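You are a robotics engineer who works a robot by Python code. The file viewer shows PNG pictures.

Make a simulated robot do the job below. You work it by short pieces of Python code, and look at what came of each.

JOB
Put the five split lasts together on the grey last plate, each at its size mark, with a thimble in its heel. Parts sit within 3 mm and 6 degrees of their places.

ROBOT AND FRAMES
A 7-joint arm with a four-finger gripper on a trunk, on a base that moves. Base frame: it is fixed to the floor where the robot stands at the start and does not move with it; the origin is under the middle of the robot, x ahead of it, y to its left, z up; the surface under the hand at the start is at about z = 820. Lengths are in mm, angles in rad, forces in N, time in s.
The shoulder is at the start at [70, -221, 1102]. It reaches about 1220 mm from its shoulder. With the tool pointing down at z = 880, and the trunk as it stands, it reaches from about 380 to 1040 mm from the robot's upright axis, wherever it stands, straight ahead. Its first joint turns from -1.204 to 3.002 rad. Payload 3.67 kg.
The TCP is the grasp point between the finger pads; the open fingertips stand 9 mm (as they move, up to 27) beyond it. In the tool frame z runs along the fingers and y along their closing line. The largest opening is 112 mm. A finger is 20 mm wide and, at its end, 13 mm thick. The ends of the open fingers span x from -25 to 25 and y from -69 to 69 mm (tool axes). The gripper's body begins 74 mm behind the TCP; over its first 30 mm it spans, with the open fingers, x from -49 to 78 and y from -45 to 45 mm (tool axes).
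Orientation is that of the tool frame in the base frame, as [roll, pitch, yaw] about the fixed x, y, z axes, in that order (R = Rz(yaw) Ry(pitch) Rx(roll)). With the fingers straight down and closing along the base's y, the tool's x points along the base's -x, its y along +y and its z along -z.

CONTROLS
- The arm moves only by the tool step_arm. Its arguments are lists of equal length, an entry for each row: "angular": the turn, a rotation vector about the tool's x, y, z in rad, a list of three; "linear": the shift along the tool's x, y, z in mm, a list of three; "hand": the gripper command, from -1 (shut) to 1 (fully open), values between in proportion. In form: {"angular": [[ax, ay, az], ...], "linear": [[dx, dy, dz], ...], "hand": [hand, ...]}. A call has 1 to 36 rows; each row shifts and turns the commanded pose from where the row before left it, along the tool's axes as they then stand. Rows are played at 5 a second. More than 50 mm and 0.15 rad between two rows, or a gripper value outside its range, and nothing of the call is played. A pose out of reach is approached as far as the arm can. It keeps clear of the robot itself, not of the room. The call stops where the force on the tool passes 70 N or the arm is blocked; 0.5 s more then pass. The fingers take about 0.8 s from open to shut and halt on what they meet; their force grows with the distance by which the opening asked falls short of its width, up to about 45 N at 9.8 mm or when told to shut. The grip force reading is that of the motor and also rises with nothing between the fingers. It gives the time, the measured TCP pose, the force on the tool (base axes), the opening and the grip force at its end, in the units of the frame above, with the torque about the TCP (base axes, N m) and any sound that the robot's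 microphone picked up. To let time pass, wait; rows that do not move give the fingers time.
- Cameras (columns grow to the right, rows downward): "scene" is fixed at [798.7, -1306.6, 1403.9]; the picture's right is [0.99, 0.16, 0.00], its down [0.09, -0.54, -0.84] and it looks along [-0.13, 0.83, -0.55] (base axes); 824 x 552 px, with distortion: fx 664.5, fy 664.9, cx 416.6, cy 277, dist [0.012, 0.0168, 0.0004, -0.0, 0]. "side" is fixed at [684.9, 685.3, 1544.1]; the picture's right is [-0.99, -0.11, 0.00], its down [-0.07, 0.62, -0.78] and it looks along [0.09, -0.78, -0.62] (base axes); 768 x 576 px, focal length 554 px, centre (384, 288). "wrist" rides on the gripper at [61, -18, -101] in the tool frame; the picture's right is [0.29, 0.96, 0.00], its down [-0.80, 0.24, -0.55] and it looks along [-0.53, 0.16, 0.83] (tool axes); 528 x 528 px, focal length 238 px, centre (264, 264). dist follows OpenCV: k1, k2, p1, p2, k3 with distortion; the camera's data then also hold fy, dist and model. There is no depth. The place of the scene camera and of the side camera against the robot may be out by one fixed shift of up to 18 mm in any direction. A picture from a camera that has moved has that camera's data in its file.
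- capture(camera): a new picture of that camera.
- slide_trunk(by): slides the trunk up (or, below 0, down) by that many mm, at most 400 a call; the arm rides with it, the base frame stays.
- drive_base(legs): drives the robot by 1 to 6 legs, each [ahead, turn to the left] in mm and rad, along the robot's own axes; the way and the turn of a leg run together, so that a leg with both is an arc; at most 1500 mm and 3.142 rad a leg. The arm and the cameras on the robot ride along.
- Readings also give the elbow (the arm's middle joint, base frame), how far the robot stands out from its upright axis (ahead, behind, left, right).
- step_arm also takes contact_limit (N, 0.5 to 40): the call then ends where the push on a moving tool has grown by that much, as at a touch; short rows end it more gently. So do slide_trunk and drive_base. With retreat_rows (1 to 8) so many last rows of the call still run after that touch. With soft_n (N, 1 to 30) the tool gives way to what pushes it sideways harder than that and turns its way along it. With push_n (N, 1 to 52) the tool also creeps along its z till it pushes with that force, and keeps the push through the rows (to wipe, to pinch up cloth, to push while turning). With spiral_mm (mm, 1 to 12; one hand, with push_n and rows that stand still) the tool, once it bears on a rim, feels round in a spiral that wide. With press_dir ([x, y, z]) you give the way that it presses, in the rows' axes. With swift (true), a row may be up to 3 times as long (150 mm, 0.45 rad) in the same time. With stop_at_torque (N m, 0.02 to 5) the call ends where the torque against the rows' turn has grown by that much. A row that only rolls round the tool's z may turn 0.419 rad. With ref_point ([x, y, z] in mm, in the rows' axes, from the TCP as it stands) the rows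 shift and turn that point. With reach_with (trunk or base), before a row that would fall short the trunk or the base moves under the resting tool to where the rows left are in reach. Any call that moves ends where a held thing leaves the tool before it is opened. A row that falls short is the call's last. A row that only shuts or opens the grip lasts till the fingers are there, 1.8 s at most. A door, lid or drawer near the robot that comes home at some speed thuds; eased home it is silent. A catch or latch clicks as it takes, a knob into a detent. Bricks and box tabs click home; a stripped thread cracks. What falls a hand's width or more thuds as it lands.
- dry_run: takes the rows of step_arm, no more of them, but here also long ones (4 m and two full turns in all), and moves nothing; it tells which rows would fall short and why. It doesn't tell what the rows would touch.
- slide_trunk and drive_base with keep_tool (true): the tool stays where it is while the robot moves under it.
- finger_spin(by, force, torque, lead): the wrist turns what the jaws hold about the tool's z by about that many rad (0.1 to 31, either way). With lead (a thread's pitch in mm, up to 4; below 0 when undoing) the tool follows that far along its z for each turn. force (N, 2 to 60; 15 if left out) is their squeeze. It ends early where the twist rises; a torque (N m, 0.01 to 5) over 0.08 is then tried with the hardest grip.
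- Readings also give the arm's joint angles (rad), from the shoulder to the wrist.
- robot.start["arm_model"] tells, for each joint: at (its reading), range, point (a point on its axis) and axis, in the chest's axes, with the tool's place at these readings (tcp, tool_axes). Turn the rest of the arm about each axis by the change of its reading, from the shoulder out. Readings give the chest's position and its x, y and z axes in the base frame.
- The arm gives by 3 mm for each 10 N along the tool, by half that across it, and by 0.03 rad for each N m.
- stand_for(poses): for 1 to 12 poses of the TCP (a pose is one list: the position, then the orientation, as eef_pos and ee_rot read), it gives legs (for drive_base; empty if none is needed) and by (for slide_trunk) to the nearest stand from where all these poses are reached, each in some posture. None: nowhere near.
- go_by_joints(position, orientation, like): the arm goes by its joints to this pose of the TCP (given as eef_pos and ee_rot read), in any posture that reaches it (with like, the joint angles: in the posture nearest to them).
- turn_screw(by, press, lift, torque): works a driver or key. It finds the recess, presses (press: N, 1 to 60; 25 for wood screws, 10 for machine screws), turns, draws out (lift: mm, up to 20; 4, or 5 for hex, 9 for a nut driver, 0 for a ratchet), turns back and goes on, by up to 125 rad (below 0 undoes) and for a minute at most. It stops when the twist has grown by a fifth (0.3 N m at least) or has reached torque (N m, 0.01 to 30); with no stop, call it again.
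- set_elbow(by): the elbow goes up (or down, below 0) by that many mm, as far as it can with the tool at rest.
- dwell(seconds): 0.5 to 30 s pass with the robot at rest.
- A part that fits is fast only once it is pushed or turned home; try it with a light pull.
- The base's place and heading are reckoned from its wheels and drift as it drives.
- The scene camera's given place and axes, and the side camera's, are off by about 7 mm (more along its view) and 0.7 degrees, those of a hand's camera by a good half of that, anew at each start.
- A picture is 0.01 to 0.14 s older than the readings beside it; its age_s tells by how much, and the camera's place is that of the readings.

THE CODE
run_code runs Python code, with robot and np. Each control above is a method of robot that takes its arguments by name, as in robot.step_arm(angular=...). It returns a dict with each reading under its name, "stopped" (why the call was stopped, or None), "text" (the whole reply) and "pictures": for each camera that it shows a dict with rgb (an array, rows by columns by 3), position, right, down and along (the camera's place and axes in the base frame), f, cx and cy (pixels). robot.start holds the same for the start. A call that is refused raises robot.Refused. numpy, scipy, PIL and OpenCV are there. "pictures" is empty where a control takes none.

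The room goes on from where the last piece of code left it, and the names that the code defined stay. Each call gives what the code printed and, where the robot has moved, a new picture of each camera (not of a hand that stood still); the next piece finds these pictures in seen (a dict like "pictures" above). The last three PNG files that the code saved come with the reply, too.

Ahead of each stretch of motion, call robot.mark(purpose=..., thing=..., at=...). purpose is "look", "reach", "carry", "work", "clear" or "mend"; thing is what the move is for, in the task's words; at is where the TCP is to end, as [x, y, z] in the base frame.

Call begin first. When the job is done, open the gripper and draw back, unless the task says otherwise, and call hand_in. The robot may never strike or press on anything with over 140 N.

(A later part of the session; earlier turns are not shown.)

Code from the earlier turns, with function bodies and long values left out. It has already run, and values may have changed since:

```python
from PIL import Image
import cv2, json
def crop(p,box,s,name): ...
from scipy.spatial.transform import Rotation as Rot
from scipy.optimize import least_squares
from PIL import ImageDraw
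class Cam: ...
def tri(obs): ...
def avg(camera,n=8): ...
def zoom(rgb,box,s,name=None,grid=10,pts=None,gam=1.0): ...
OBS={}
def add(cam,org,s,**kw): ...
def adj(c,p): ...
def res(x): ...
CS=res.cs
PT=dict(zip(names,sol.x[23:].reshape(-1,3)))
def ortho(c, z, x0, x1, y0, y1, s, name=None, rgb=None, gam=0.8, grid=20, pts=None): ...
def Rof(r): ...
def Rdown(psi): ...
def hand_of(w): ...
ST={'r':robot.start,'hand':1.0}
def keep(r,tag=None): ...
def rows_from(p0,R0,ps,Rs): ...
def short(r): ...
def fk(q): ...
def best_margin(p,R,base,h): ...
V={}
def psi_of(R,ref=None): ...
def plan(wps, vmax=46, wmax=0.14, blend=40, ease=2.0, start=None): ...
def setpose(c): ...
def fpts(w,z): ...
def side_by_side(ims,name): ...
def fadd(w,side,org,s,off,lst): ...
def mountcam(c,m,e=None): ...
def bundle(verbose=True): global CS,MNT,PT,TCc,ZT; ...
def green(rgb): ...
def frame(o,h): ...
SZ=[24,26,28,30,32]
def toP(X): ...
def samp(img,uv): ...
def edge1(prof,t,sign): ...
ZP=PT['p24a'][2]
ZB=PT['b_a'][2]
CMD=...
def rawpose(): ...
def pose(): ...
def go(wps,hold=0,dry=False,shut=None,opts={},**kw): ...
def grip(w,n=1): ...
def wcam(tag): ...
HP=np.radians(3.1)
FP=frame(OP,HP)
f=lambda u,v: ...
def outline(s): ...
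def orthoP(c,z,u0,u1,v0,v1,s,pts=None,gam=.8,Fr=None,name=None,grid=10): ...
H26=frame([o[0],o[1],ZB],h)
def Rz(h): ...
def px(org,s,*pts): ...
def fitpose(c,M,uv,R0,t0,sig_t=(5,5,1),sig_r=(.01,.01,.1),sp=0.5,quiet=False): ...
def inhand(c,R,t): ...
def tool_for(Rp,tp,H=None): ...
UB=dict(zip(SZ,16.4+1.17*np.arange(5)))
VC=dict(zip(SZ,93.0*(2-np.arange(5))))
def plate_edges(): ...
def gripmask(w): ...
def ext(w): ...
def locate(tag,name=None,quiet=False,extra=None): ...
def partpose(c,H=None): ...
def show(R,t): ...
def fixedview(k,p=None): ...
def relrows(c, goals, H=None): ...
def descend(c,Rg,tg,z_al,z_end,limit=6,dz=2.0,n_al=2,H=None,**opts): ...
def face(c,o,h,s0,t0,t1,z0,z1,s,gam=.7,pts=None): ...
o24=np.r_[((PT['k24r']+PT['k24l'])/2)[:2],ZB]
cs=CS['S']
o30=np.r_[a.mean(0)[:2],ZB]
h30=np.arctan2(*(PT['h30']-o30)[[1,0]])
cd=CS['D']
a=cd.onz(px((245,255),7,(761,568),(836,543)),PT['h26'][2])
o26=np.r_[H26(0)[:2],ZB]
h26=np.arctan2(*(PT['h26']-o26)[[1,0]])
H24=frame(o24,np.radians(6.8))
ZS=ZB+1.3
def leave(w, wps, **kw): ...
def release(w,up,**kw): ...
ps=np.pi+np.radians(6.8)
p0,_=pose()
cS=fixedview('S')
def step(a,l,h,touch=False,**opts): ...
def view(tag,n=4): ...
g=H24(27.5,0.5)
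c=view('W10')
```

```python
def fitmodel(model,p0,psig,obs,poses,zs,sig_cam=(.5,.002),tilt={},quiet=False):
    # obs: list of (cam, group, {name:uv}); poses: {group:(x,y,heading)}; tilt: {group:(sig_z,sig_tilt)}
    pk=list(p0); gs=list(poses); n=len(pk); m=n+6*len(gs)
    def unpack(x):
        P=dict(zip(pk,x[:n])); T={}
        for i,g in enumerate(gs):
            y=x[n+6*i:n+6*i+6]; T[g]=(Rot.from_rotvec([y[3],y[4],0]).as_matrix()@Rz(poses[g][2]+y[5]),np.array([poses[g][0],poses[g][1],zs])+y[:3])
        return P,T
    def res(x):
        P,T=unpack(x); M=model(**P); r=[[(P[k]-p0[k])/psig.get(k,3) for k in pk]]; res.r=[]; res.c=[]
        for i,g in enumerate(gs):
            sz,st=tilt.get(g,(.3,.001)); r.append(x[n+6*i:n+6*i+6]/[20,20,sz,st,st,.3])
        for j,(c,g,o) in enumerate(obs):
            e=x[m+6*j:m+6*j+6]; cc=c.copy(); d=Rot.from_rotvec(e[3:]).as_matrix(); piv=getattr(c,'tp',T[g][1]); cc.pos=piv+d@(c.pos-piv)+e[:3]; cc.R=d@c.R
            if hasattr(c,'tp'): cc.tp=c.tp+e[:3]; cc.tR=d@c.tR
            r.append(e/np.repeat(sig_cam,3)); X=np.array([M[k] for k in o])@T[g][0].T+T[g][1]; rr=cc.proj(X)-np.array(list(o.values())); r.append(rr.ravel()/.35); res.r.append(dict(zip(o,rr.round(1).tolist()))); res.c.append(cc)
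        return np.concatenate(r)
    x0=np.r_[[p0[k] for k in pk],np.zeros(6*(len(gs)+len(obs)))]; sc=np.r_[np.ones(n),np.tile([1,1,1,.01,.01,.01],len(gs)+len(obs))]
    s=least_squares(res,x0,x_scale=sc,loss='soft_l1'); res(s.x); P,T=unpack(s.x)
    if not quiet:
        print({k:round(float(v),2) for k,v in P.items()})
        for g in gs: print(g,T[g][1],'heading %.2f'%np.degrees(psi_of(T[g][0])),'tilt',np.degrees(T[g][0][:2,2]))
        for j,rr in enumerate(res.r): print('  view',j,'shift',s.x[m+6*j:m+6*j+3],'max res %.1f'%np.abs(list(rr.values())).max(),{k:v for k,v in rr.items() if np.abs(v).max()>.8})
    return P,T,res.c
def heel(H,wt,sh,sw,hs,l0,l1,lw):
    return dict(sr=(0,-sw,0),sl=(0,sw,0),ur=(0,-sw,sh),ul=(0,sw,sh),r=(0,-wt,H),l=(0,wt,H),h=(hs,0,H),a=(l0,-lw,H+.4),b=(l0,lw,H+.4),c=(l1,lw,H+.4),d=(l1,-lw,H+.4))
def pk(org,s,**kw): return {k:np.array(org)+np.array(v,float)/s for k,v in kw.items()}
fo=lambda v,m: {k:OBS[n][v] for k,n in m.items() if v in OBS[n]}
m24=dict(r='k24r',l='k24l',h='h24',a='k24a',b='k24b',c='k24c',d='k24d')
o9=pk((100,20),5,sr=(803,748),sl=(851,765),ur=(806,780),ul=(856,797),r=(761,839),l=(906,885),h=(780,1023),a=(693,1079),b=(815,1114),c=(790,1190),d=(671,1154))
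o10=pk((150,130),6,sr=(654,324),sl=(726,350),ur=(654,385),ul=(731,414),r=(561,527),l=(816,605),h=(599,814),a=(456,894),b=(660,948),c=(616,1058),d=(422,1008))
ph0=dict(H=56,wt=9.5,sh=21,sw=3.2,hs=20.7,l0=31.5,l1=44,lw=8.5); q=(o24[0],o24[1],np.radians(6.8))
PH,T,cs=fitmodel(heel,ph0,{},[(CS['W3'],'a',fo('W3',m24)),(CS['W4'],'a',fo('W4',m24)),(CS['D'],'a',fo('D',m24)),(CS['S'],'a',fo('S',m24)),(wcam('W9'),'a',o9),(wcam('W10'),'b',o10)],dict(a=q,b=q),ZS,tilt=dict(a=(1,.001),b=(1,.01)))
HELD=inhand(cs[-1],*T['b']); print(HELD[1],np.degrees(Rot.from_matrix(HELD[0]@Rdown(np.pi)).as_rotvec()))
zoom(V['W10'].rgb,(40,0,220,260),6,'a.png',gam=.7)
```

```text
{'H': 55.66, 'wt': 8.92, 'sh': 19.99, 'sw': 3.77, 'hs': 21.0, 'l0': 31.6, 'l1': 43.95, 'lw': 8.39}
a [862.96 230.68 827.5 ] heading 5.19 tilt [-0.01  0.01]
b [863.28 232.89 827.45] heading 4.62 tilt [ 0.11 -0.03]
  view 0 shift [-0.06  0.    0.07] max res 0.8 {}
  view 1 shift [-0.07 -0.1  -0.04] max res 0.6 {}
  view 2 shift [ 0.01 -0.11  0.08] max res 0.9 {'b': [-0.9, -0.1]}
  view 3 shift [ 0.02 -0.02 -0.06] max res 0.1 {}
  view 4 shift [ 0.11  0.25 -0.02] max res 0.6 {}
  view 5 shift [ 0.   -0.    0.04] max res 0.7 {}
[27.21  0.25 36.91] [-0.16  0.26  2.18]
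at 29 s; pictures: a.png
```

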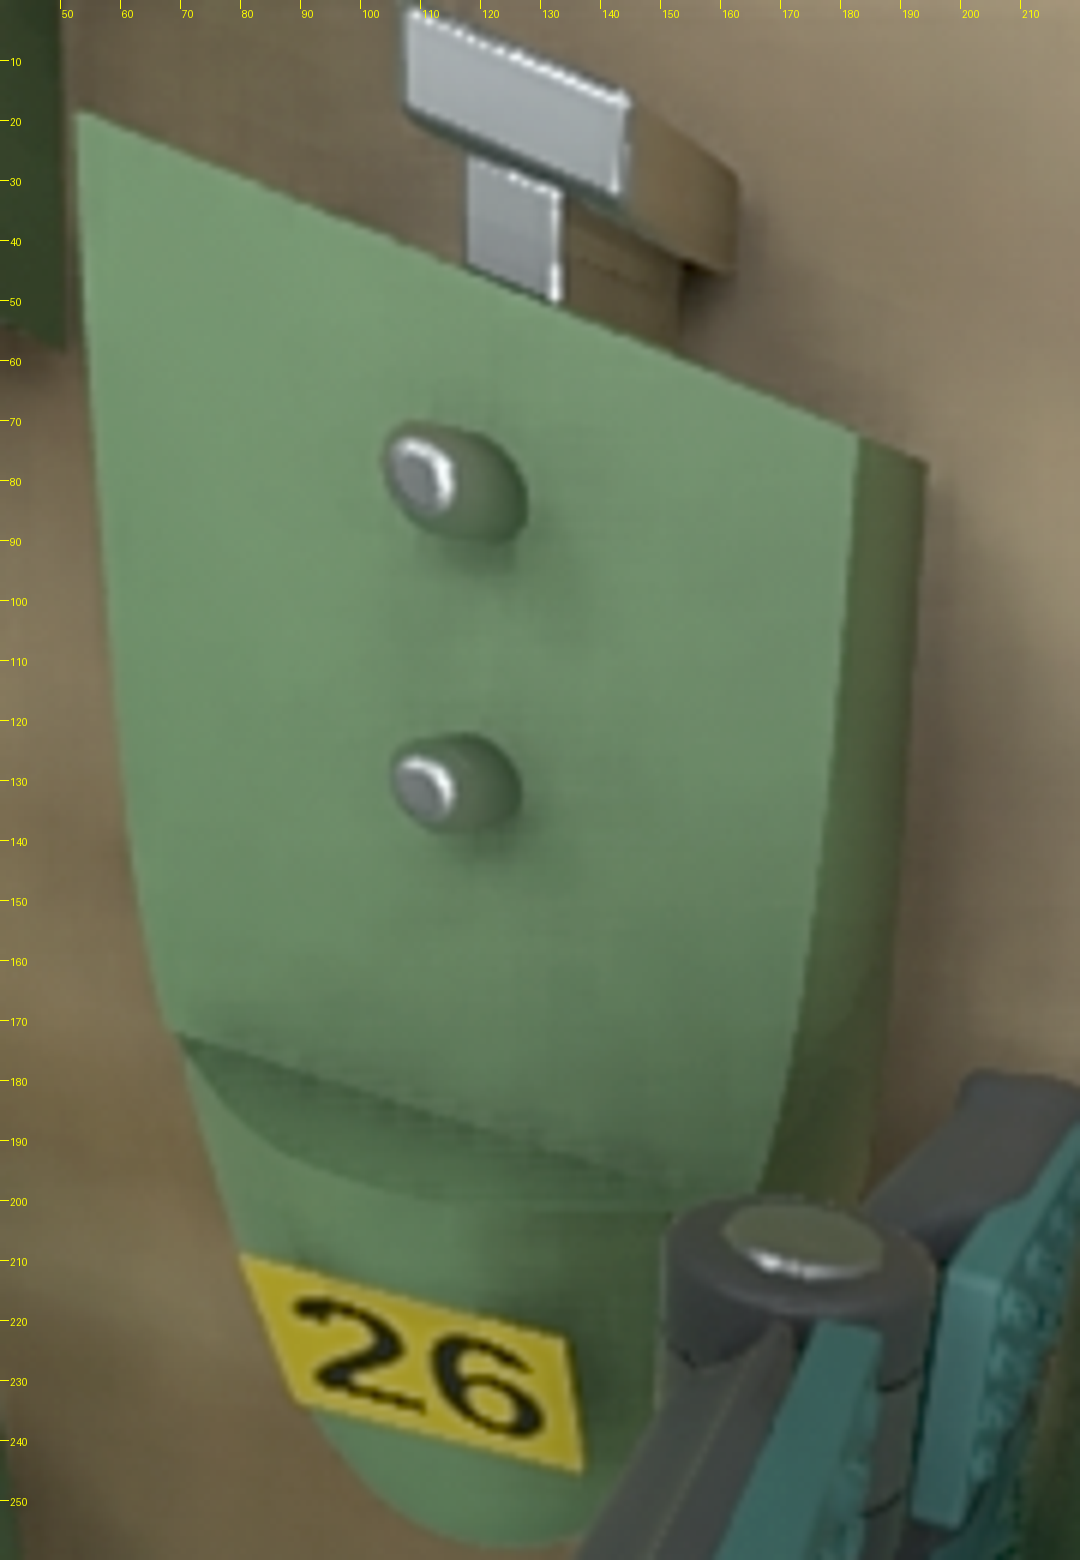

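```python
def fore(hp,wr,db,da,ph,k0,k1,kw,hk,l0,l1,z0,z1,lw,ly,ss,ws):
    return dict(r=(0,-wr,hp),l=(0,wr,hp),pb=(-db,0,hp+ph),pa=(-da,0,hp+ph),k0r=(k0,-kw,hk),k0l=(k0,kw,hk),k1r=(k1,-kw,hk),k1l=(k1,kw,hk),
      a=(-l0,ly-lw,z0),b=(-l0,ly+lw,z0),c=(-l1,ly+lw,z1),d=(-l1,ly-lw,z1),sl=(-ss,ly+ws,hp),sr=(-ss,ly-ws,hp))
def fore0(s):
    i=SZ.index(s); k=(162+12.3*i)/162
    return dict(hp=22.3*k,wr=21.7*k,db=11,da=25.3+3.7*i,ph=7.5,k0=7,k1=11.5,kw=6.5,hk=20*k,l0=69.5*k+8.5,l1=69.5*k-8.5,z0=27.6*k,z1=34*k,lw=12,ly=0,ss=50.5*k,ws=22*k)
F26o=[(CS['W2'],'a',dict(fo('W2',dict(l='f26l',r='f26r',pa='f26a',pb='f26b')),**pk((260,90),7,k1l=(718,624),k1r=(796,661),k0r=(777,697),k0l=(703,661),sl=(377,990)))),
 (CS['D'],'a',fo('D',dict(l='f26l',r='f26r',pa='f26a',pb='f26b'))),(CS['S'],'a',fo('S',dict(pa='f26a',pb='f26b'))),
 (wcam('W9'),'a',pk((100,20),5,l=(135,167),r=(563,344),pb=(321,367),pa=(305,545),k1l=(319,106),k1r=(442,156),k0r=(438,214),k0l=(316,163),sl=(120,695),c=(169,828))),
 (wcam('W10'),'a',pk((40,0),6,l=(77,108),r=(858,434),pb=(417,480),pa=(424,790),sl=(167,1030),k1r=(628,93),k0r=(622,200),k0l=(406,105),c=(239,1252),d=(566,1338),a=(584,1474),b=(298,1401))),
 (CS['W3'],'a',pk((0,0),6,pa=(60,93),sr=(448,596),d=(263,681),a=(326,861),b=(45,766)))]
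PF={}; PF[26],T26,_=fitmodel(fore,fore0(26),{},F26o,dict(a=(831,160,np.radians(184.5))),ZS,tilt=dict(a=(.5,.001)))
p,Rt=tool_for(Rz(HP),FP(28.7+.8,186.3,27)); p+=[1.0,-2.0,0]; ps=psi_of(Rt,np.pi); print(p,np.degrees(ps))
p0,_=pose()
robot.mark(purpose='carry',thing='heel of last 24',at=[p[0],p[1],p[2]-27])
r=go([(p0[0],p0[1],960,ST['psi'],0,40),(850,60,968,None,None,100),(p[0]+6,p[1]+30,945,ps,None,45),(p[0],p[1],p[2],ps,0)])
c=view('W11'); c=locate('W11'); show(*partpose(c)); zoom(c.rgb,(170,40,370,240),7,'a.png',gam=0.7)
```

```text
{'hp': 24.69, 'wr': 23.22, 'db': 11.02, 'da': 29.01, 'ph': 7.42, 'k0': 6.77, 'k1': 11.8, 'kw': 6.47, 'hk': 21.12, 'l0': 83.94, 'l1': 67.1, 'z0': 28.91, 'z1': 34.51, 'lw': 12.38, 'ly': 0.47, 'ss': 55.66, 'ws': 23.04}
a [830.43 159.33 827.54] heading -175.86 tilt [0. 0.]
  view 0 shift [ 0.01 -0.2   0.02] max res 1.0 {'r': [1.0, -0.0]}
  view 1 shift [ 0.1  -0.22  0.21] max res 0.3 {}
  view 2 shift [0.24 0.16 0.86] max res 0.5 {}
  view 3 shift [ 0.02  0.31 -0.48] max res 0.8 {}
  view 4 shift [-0.65 -0.55 -0.22] max res 0.9 {'c': [0.4, -0.9]}
  view 5 shift [ 0.06  0.47 -0.03] max res 0.5 {}
[ 733.94 -464.53  900.17] 185.28182635158694
20 rows; meas-cmd [ 2.23 -0.56 -1.07] [ 0.85 -1.69  1.35] cmd [ 734.84 -464.75  899.74] psi 185.31
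t 33.9 pos [735.8, -465.1, 899.0] psi -174.69 z [2. 2.] F [0.3, 0.5, -1.7] M [0.0, -0.02, 0.01] w 43.2 gf 44.0 stop None
    joint angles: [2.862, 0.518, -0.702, 2.08, -0.374, -0.534, -0.297] | joints allow a turn about the tool's z of: [4.712, -2.967]
locate W11 n 62 shift [-1.49  2.14 -0.41] rot [-0.15 -1.71 -1.4 ] mad 0.14
part at plate uv [ 31.16 185.92] z 25.57 rot deg [ 0.17  0.09 -0.03]
at 34 s; pictures: scene, wrist, side, a.png
```

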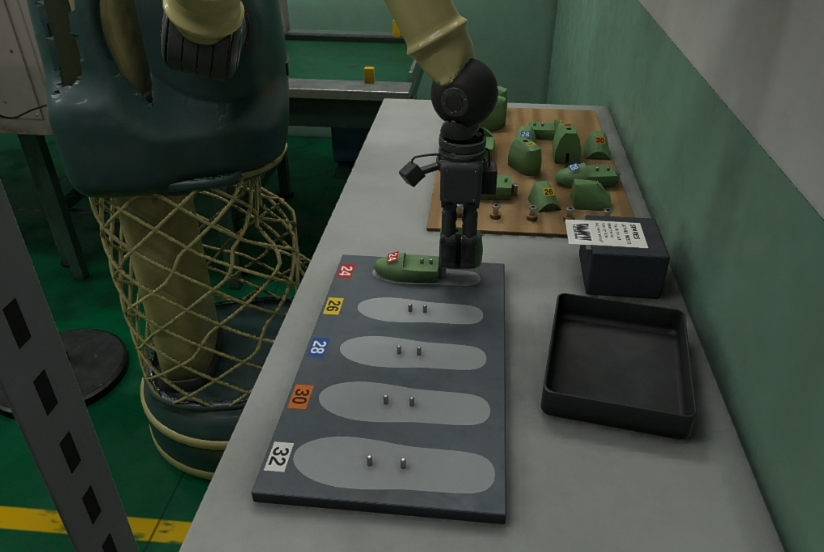

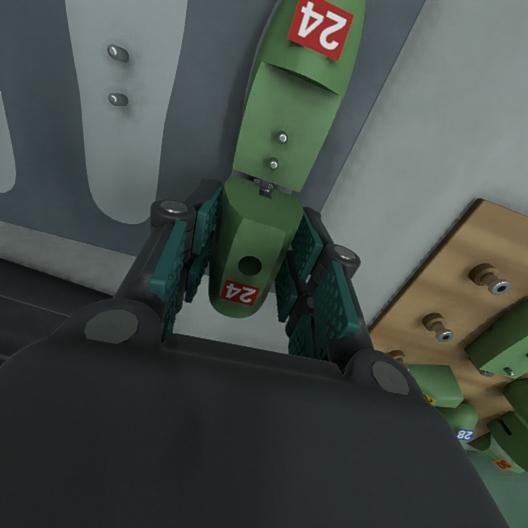

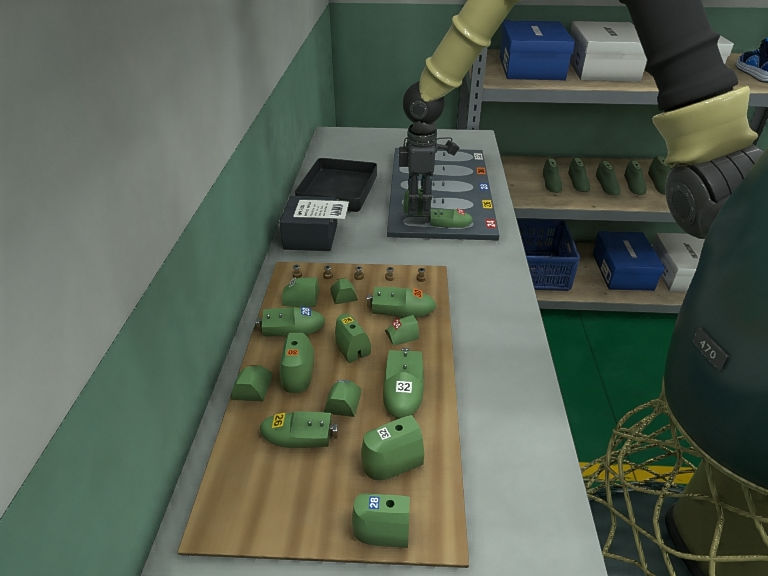

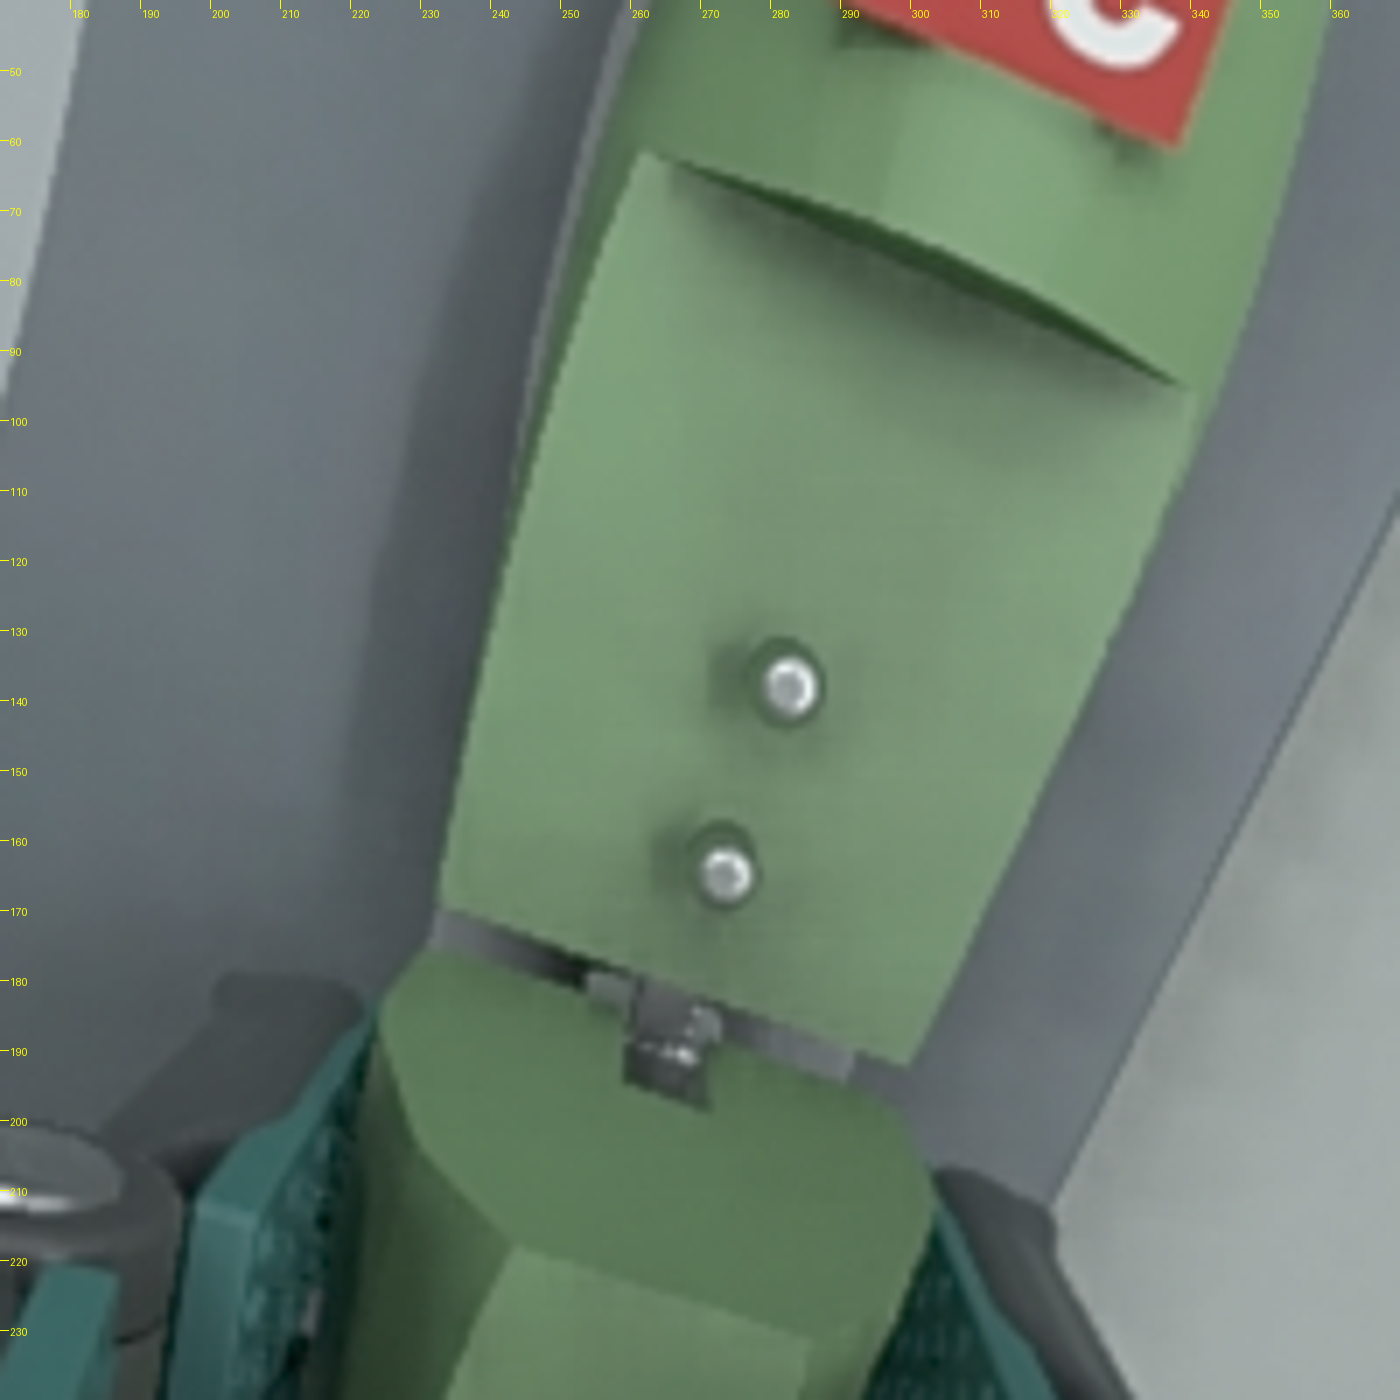

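```python
def onplate(c,s,o,P0,guess=None,psig=.25,model=None):
    g=FP(UB[s]+12.2,VC[s],0); model=model or fore
    P,T,cs=fitmodel(model,P0,{k:psig for k in P0},[(c,'p',o)],dict(p=(g[0],g[1],HP)),ZP,sig_cam=(.01,.0001),tilt=dict(p=(.2,.001)))
    show(*T['p']); return T['p']
mf=dict(r='f24r',l='f24l',pa='f24a',pb='f24b',a='s24a',b='s24b',c='s24c',d='s24d')
PF[24],T,_=fitmodel(fore,fore0(24),{},[(CS[k],'a',fo(k,mf)) for k in('W3','W4','D','W2','S')],dict(a=(944,314,np.radians(12.95))),ZS,tilt=dict(a=(.5,.001)))
FPOS={}
FPOS[24]=onplate(c,24,pk((170,40),7,r=(439,904),l=(907,1066),pb=(724,875),pa=(789,687),c=(1179,149)),PF[24],psig=.4)
show(*partpose(c))
```

```text
{'hp': 21.87, 'wr': 21.73, 'db': 11.73, 'da': 25.29, 'ph': 7.48, 'k0': 7.0, 'k1': 11.5, 'kw': 6.5, 'hk': 20.0, 'l0': 77.87, 'l1': 61.3, 'z0': 27.34, 'z1': 34.41, 'lw': 12.02, 'ly': -0.35, 'ss': 50.5, 'ws': 22.0}
a [944.23 314.09 827.59] heading 12.56 tilt [ 0.   -0.01]
  view 0 shift [ 0.06 -0.04  0.02] max res 0.6 {}
  view 1 shift [ 0.04 -0.06 -0.06] max res 0.5 {}
  view 2 shift [ 0.05  0.12 -0.03] max res 0.8 {}
  view 3 shift [-0.01 -0.09 -0.11] max res 0.7 {}
  view 4 shift [-0.15  0.07  0.2 ] max res 0.3 {}
{'hp': 21.77, 'wr': 21.47, 'db': 11.25, 'da': 25.21, 'ph': 7.51, 'k0': 7.0, 'k1': 11.5, 'kw': 6.5, 'hk': 20.0, 'l0': 77.87, 'l1': 61.19, 'z0': 27.34, 'z1': 34.4, 'lw': 12.1, 'ly': -0.27, 'ss': 50.5, 'ws': 22.0}
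p [ 705.45 -464.89  836.11] heading 3.12 tilt [ 0. -0.]
  view 0 shift [-0. -0.  0.] max res 0.2 {}
part at plate uv [ 28.95 186.32] z -0.03 rot deg [0.   0.   0.02]
part at plate uv [ 31.16 185.92] z 25.57 rot deg [ 0.17  0.09 -0.03]
at 34 s; pictures: none, as the robot has not moved
```

```python
def descend(c,Rg,tg,z_al,z_end,limit=6,dz=2.0,n_al=2,H=None,fast=None,**opts):
    R,t=partpose(c,H); goals=[]; rv=Rot.from_matrix(Rg@R.T).as_rotvec(); ta=tg+[0,0,z_al]
    for k in range(1,n_al+1): q=k/n_al; goals.append((Rot.from_rotvec(rv*q).as_matrix()@R,t+(ta-t)*q))
    z=z_al
    while z>z_end+.01:
        z=max(z_end,z-(fast[2] if fast and fast[1]+fast[2]<=z<=fast[0] else dz)); goals.append((Rg,tg+[0,0,z]))
    a,l=relrows(c,goals,H); print('correction',ta-t,np.degrees(rv)); ST['ztop']=ST['r']['pm'][2]-(t[2]-tg[2])
    r=step(a,l,[ST['hand']]*len(a),touch=True,contact_limit=limit,**opts); print('height over seat by readings %.1f'%(r['pm'][2]-ST['ztop'])); return r
Rg,tg=FPOS[24]; tg=tg+Rg@[0.7,0,0]
r=descend(c,Rg,tg,24,-2.5,fast=(16,3,4))
c=view('W12'); c=locate('W12'); show(*partpose(c))
cS=fixedview('S'); side_by_side([zoom(c.rgb,(190,110,340,260),5,gam=.7),zoom(cS.rgb,(390,225,500,295),8,gam=.7)],'a.png')
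```

```text
correction [-1.52  0.32 -1.59] [-0.17 -0.1   0.05]
13 rows; meas-cmd [ 1.46  1.93 20.28] [ 3.29  1.25 -0.58] cmd [ 734.64 -462.38  891.97] psi 185.34
t 35.9 pos [734.7, -462.4, 892.1] psi -174.69 z [2. 2.] F [0.7, -0.1, 0.1] M [-0.01, 0.01, 0.0] w 43.2 gf 44.8 stop stopped in row 7: the force on the tool changed by as much as was asked; the commanded pose now lies on the row's line, as far along as the tool got
    joint angles: [2.85, 0.522, -0.698, 2.087, -0.374, -0.517, -0.293] | joints allow a turn about the tool's z of: [4.712, -2.967] | stopped in row 7: the force on the tool changed by as much as was asked; the commanded pose now lies on the row's line, as far along as the tool got
height over seat by readings 18.5
locate W12 n 50 shift [-1.22  1.62 -1.24] rot [ 1.33 -0.57 -2.44] mad 0.09
part at plate uv [ 29.98 188.24] z 17.62 rot deg [ 0.24  0.14 -0.09]
at 36 s; pictures: scene, wrist, side, a.png
```

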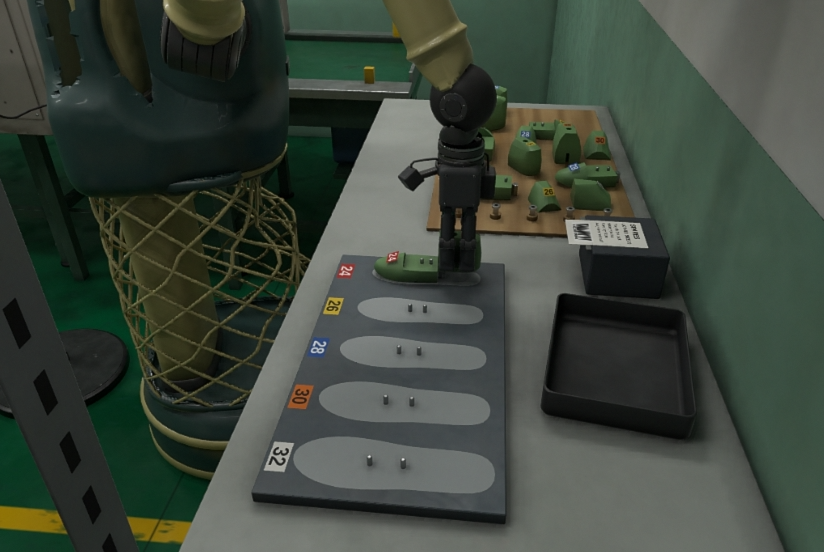

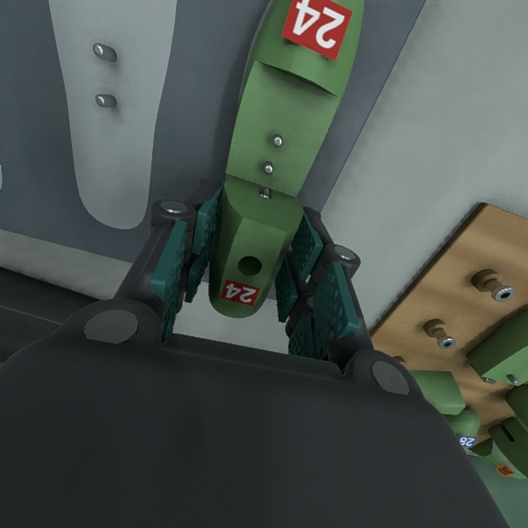

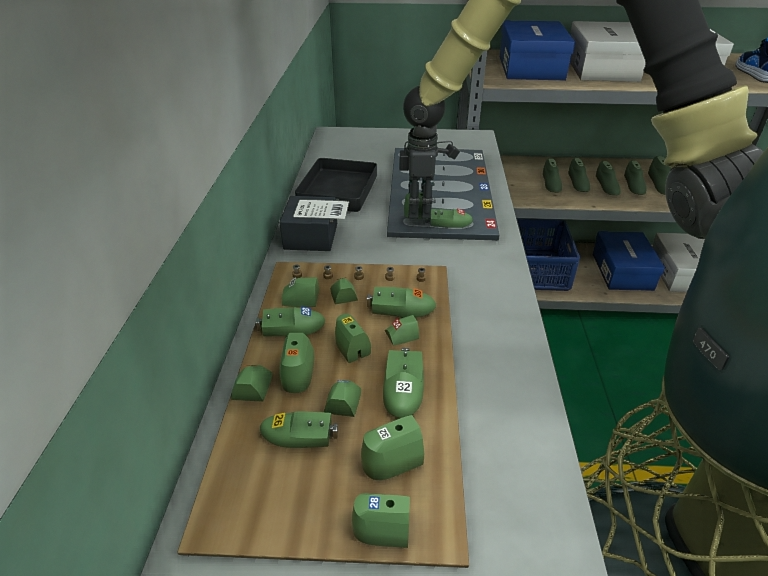

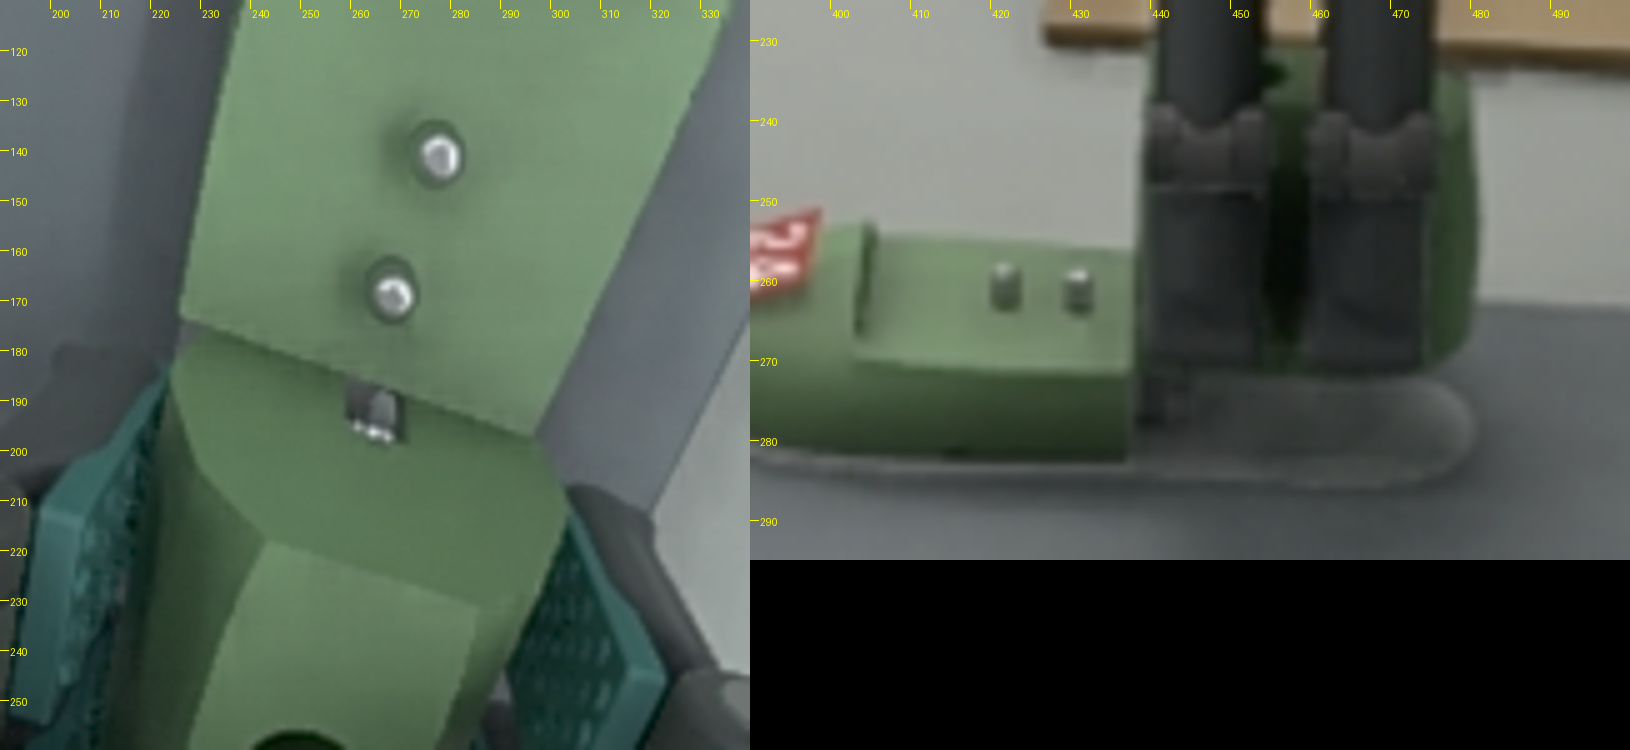

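```python
FPOS[24]=onplate(c,24,pk((190,110),5,r=(180,316),l=(537,438),pb=(393,296),pa=(439,156)),PF[24],psig=.4)
Rg,tg=FPOS[24]; tg=tg+Rg@[0.8,0,0]
robot.mark(purpose='work',thing='heel of last 24',at=list(pose()[0]-[0,2,18]))
r=descend(c,Rg,tg,17.8,-2.5,fast=(14,3,4))
c=view('W13'); c=locate('W13'); show(*partpose(c))
cS=fixedview('S'); side_by_side([zoom(c.rgb,(190,110,340,260),5,gam=.7),zoom(cS.rgb,(390,225,500,295),8,gam=.7)],'a.png')
```

```text
{'hp': 21.84, 'wr': 21.8, 'db': 11.24, 'da': 25.16, 'ph': 7.48, 'k0': 7.0, 'k1': 11.5, 'kw': 6.5, 'hk': 20.0, 'l0': 77.87, 'l1': 61.3, 'z0': 27.34, 'z1': 34.41, 'lw': 12.02, 'ly': -0.35, 'ss': 50.5, 'ws': 22.0}
p [ 705.71 -464.92  836.13] heading 3.39 tilt [ 0. -0.]
  view 0 shift [-0. -0.  0.] max res 0.3 {}
part at plate uv [ 29.21 186.27] z -0.01 rot deg [0.   0.   0.29]
correction [ 0.14 -1.96  0.17] [-0.23 -0.16  0.38]
11 rows; meas-cmd [-0.05  0.28  0.94] [-0.53 -2.19  3.66] cmd [ 734.66 -464.05  871.9 ] psi 185.72
t 38.2 pos [734.5, -463.7, 872.2] psi -174.12 z [ 7. -5.] F [-1.3, 0.1, 0.0] M [0.05, 0.07, 0.0] w 43.2 gf 45.1 stop None
    joint angles: [2.815, 0.539, -0.693, 2.087, -0.382, -0.475, -0.295] | joints allow a turn about the tool's z of: [4.712, -2.967]
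height over seat by readings -1.5
locate W13 n 48 shift [-0.74  1.34 -1.18] rot [ 1.43 -1.01 -1.71] mad 0.10
part at plate uv [ 30.5  186.12] z -1.55 rot deg [-0.04 -0.1   0.44]
at 38 s; pictures: scene, wrist, side, a.png
```

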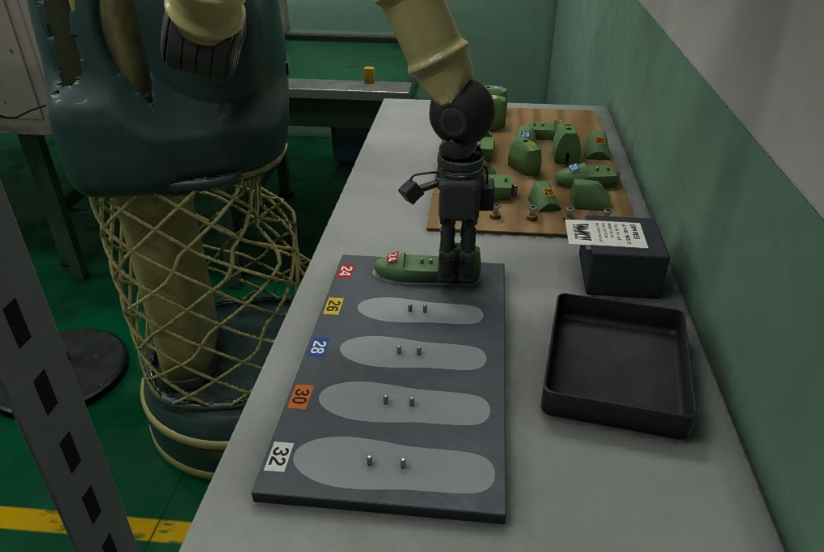

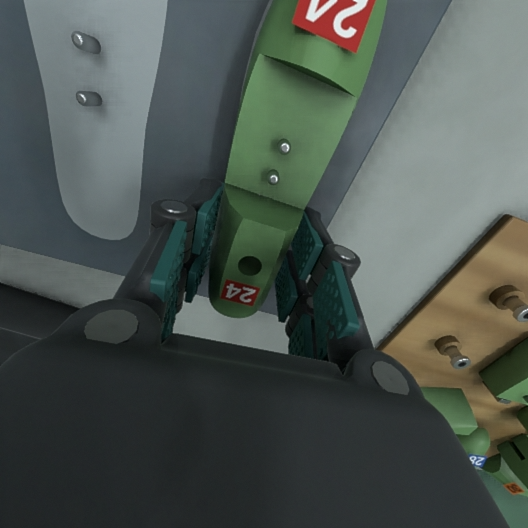

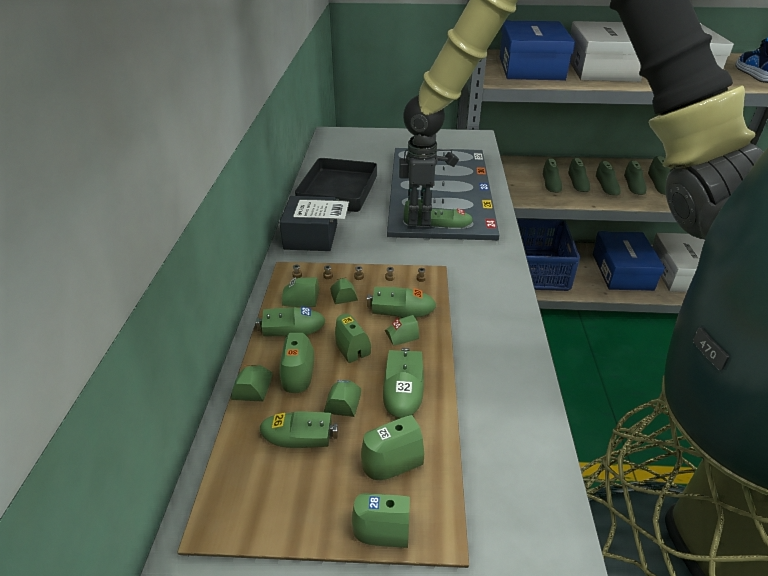

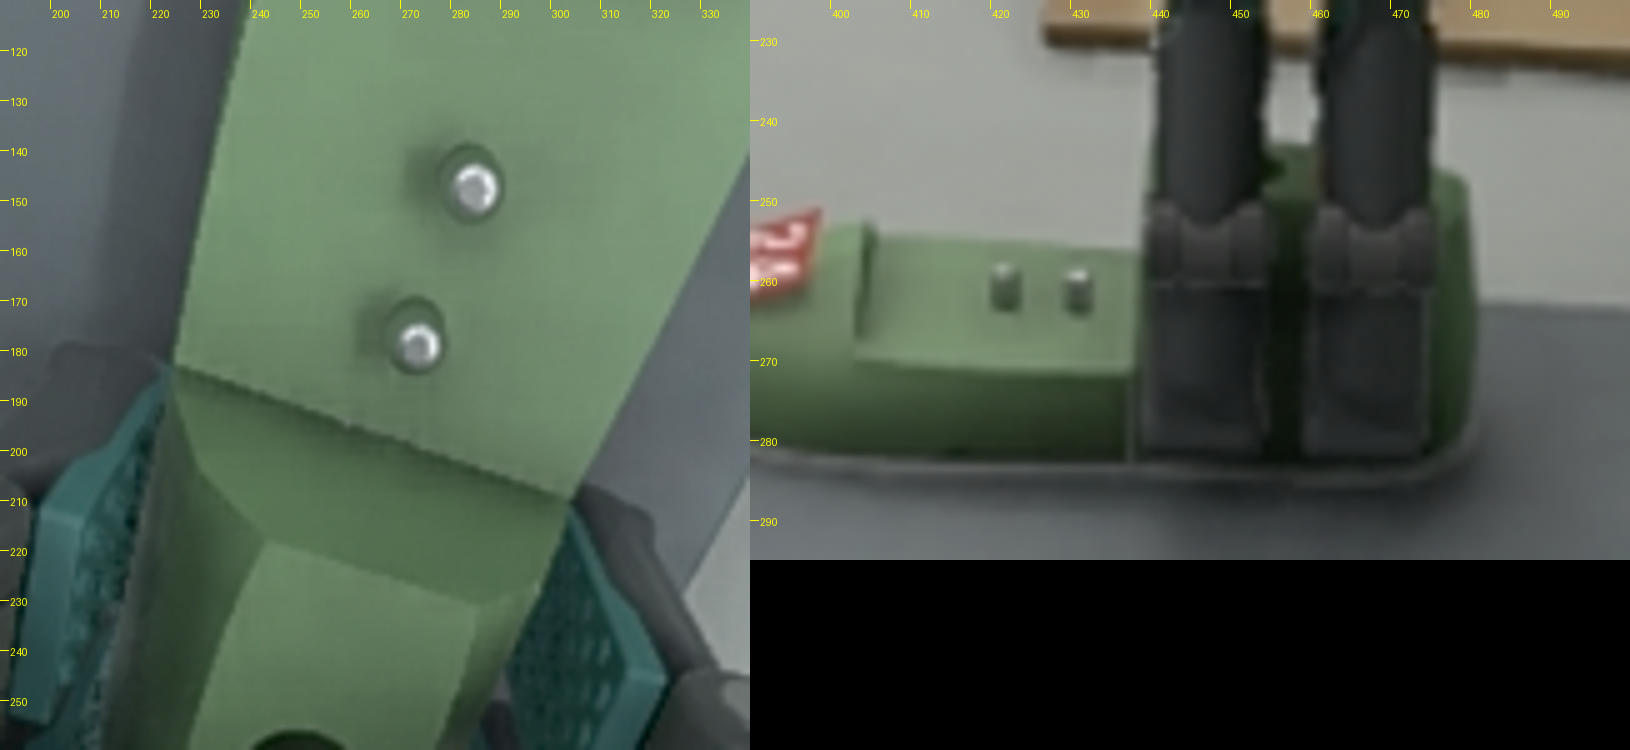

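```python
def inst(Li,wr,wf,fy,H,wt,l0,l1,z0,z1,lw):
    return dict(rr=(0,-wr,0),rl=(0,wr,0),fr=(-Li,fy-wf,0),fl=(-Li,fy+wf,0),tr=(0,-wt,H),tl=(0,wt,H),a=(-l0,-lw,z0),b=(-l0,lw,z0),c=(-l1,lw,z1),d=(-l1,-lw,z1))
def inst0(s):
    i=SZ.index(s); k=(162+12.3*i)/162
    return dict(Li=50*k,wr=21.7*k,wf=22*k,fy=.4,H=33.7*k,wt=9*k,l0=33*k+5,l1=33*k-5,z0=29*k-5,z1=29*k+5,lw=10)
IO={}
IO[24]=[(CS['D'],'a',pk((245,255),7,fl=(978,525),fr=(1040,631),rr=(1220,585),tl=(1175,421),tr=(1205,466),c=(1068,441),d=(1098,484),a=(1063,523),b=(1028,480))),
 (CS['W1'],'a',pk((170,70),6,rl=(1196,793),tl=(1284,838),tr=(1361,833),fl=(1138,955))),(CS['S'],'a',pk((420,140),7,tl=(366,172),tr=(340,147)))]
PI={};TI={}
PI[24],T,_=fitmodel(inst,inst0(24),{},IO[24],dict(a=(722,-70,np.radians(209))),ZS,tilt=dict(a=(.5,.001))); TI[24]=T['a']
ip=lambda c,s: c.proj(np.array(list(inst(**PI[s]).values()))@TI[s][0].T+TI[s][1])
side_by_side([zoom(CS['D'].rgb,(375,305,430,355),10,pts=ip(CS['D'],24),gam=.7),zoom(CS['W1'].rgb,(350,190,405,245),9,pts=ip(CS['W1'],24),gam=.7),zoom(CS['S'].rgb,(455,150,505,185),11,pts=ip(CS['S'],24),gam=.7)],'a.png')
I24=frame(TI[24][1],psi_of(TI[24][0]))
orthoP(CS['W1'],14,-110,50,-90,90,6,Fr=I24,pts=[(x,y) for x in(-1.5,-51.5) for y in(-40,-27,27,40)],name='b.png');
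```

```text
{'Li': 49.82, 'wr': 21.74, 'wf': 21.16, 'fy': 2.03, 'H': 31.74, 'wt': 9.91, 'l0': 40.29, 'l1': 30.07, 'z0': 25.37, 'z1': 35.24, 'lw': 9.3}
a [718.64 -87.4  828.01] heading -150.94 tilt [-0.01 -0.  ]
  view 0 shift [ 0.02  0.15 -0.17] max res 0.5 {}
  view 1 shift [ 0.09 -0.08 -0.06] max res 1.6 {'tr': [-0.3, 1.6]}
  view 2 shift [-0.11 -0.06 -0.11] max res 0.2 {}
at 38 s; pictures: a.png, b.png
```

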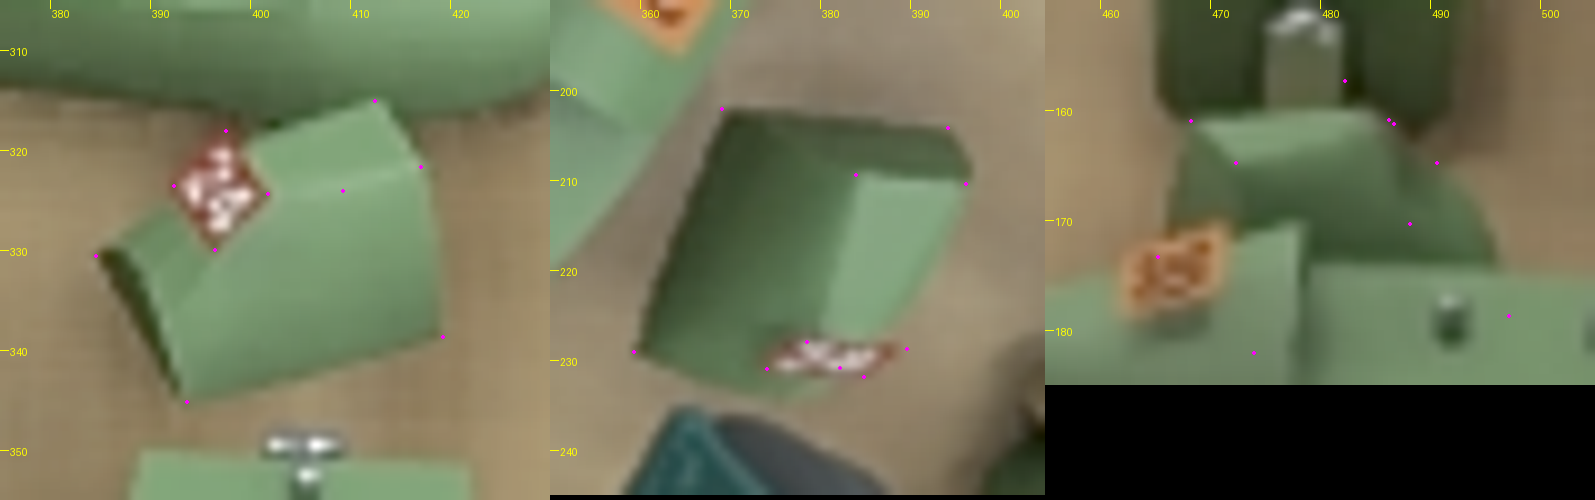

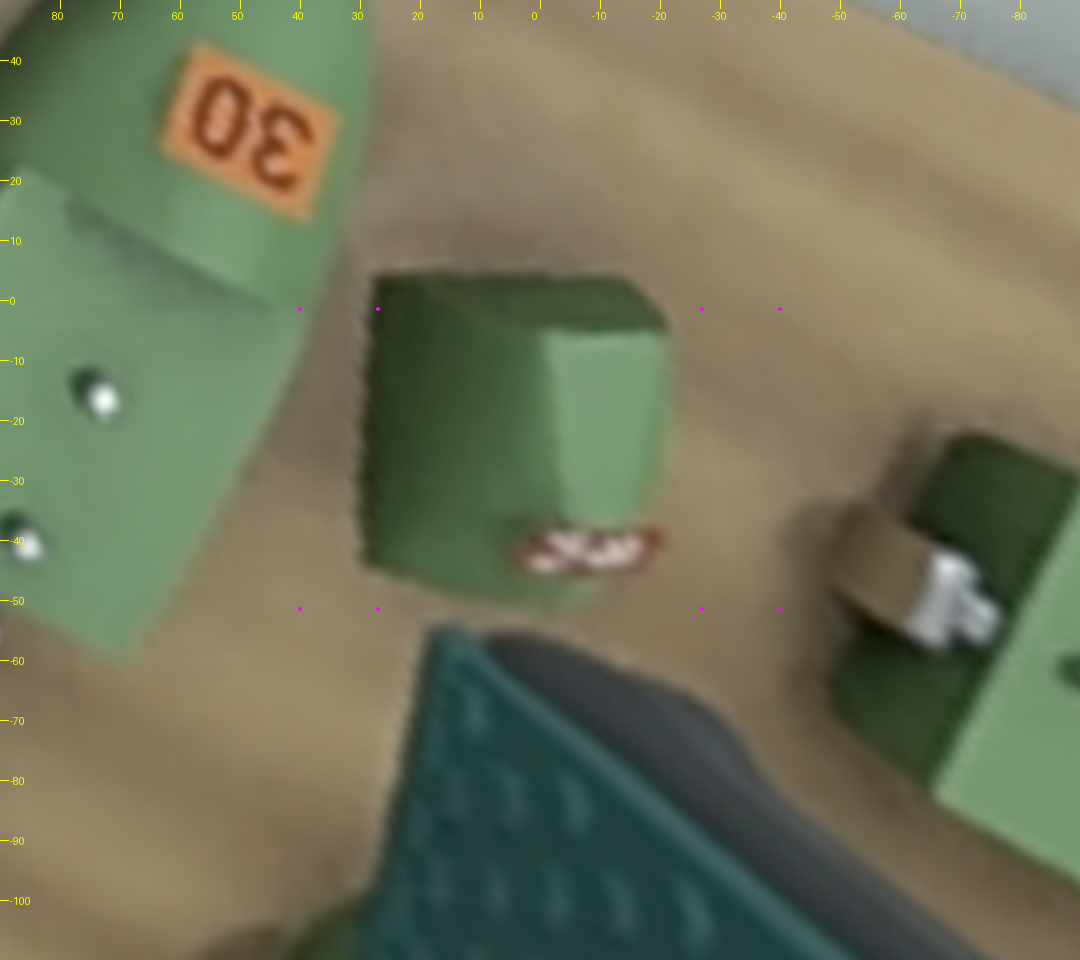

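```python
g=I24(-27.5,-1); ps=psi_of(TI[24][0],np.radians(209))-np.pi; p0,_=pose()
robot.mark(purpose='reach',thing='instep block of last 24',at=[g[0],g[1],856.5])
r=leave(54,[(p0[0],p0[1],935,ST['psi'],54,25),(g[0],g[1]-30,935,None,None,30),(g[0],g[1],898,ps,50)])
c=view('W14'); c=wcam('W14')
side_by_side([zoom(c.rgb,(170,110,350,290),6,gam=.7,pts=ip(c,24)),zoom(fixedview('S').rgb,(360,225,490,295),4,gam=.7)],'a.png')
```

```text
24 rows; meas-cmd [-1.52  0.78 -1.02] [-0.6  -4.1   2.91] cmd [741.59 -72.85 897.59] psi 29.13
t 45.0 pos [740.5, -72.8, 896.9] psi 29.22 z [3. 0.] F [-0.2, -0.4, 0.1] M [0.01, -0.04, -0.01] w 50.4 gf 0.0 stop None
    joint angles: [2.615, -0.195, -0.234, 2.234, 0.625, -0.496, 2.258] | joints allow a turn about the tool's z of: [0.175, -6.283]
at 45 s; pictures: scene, wrist, side, a.png
```

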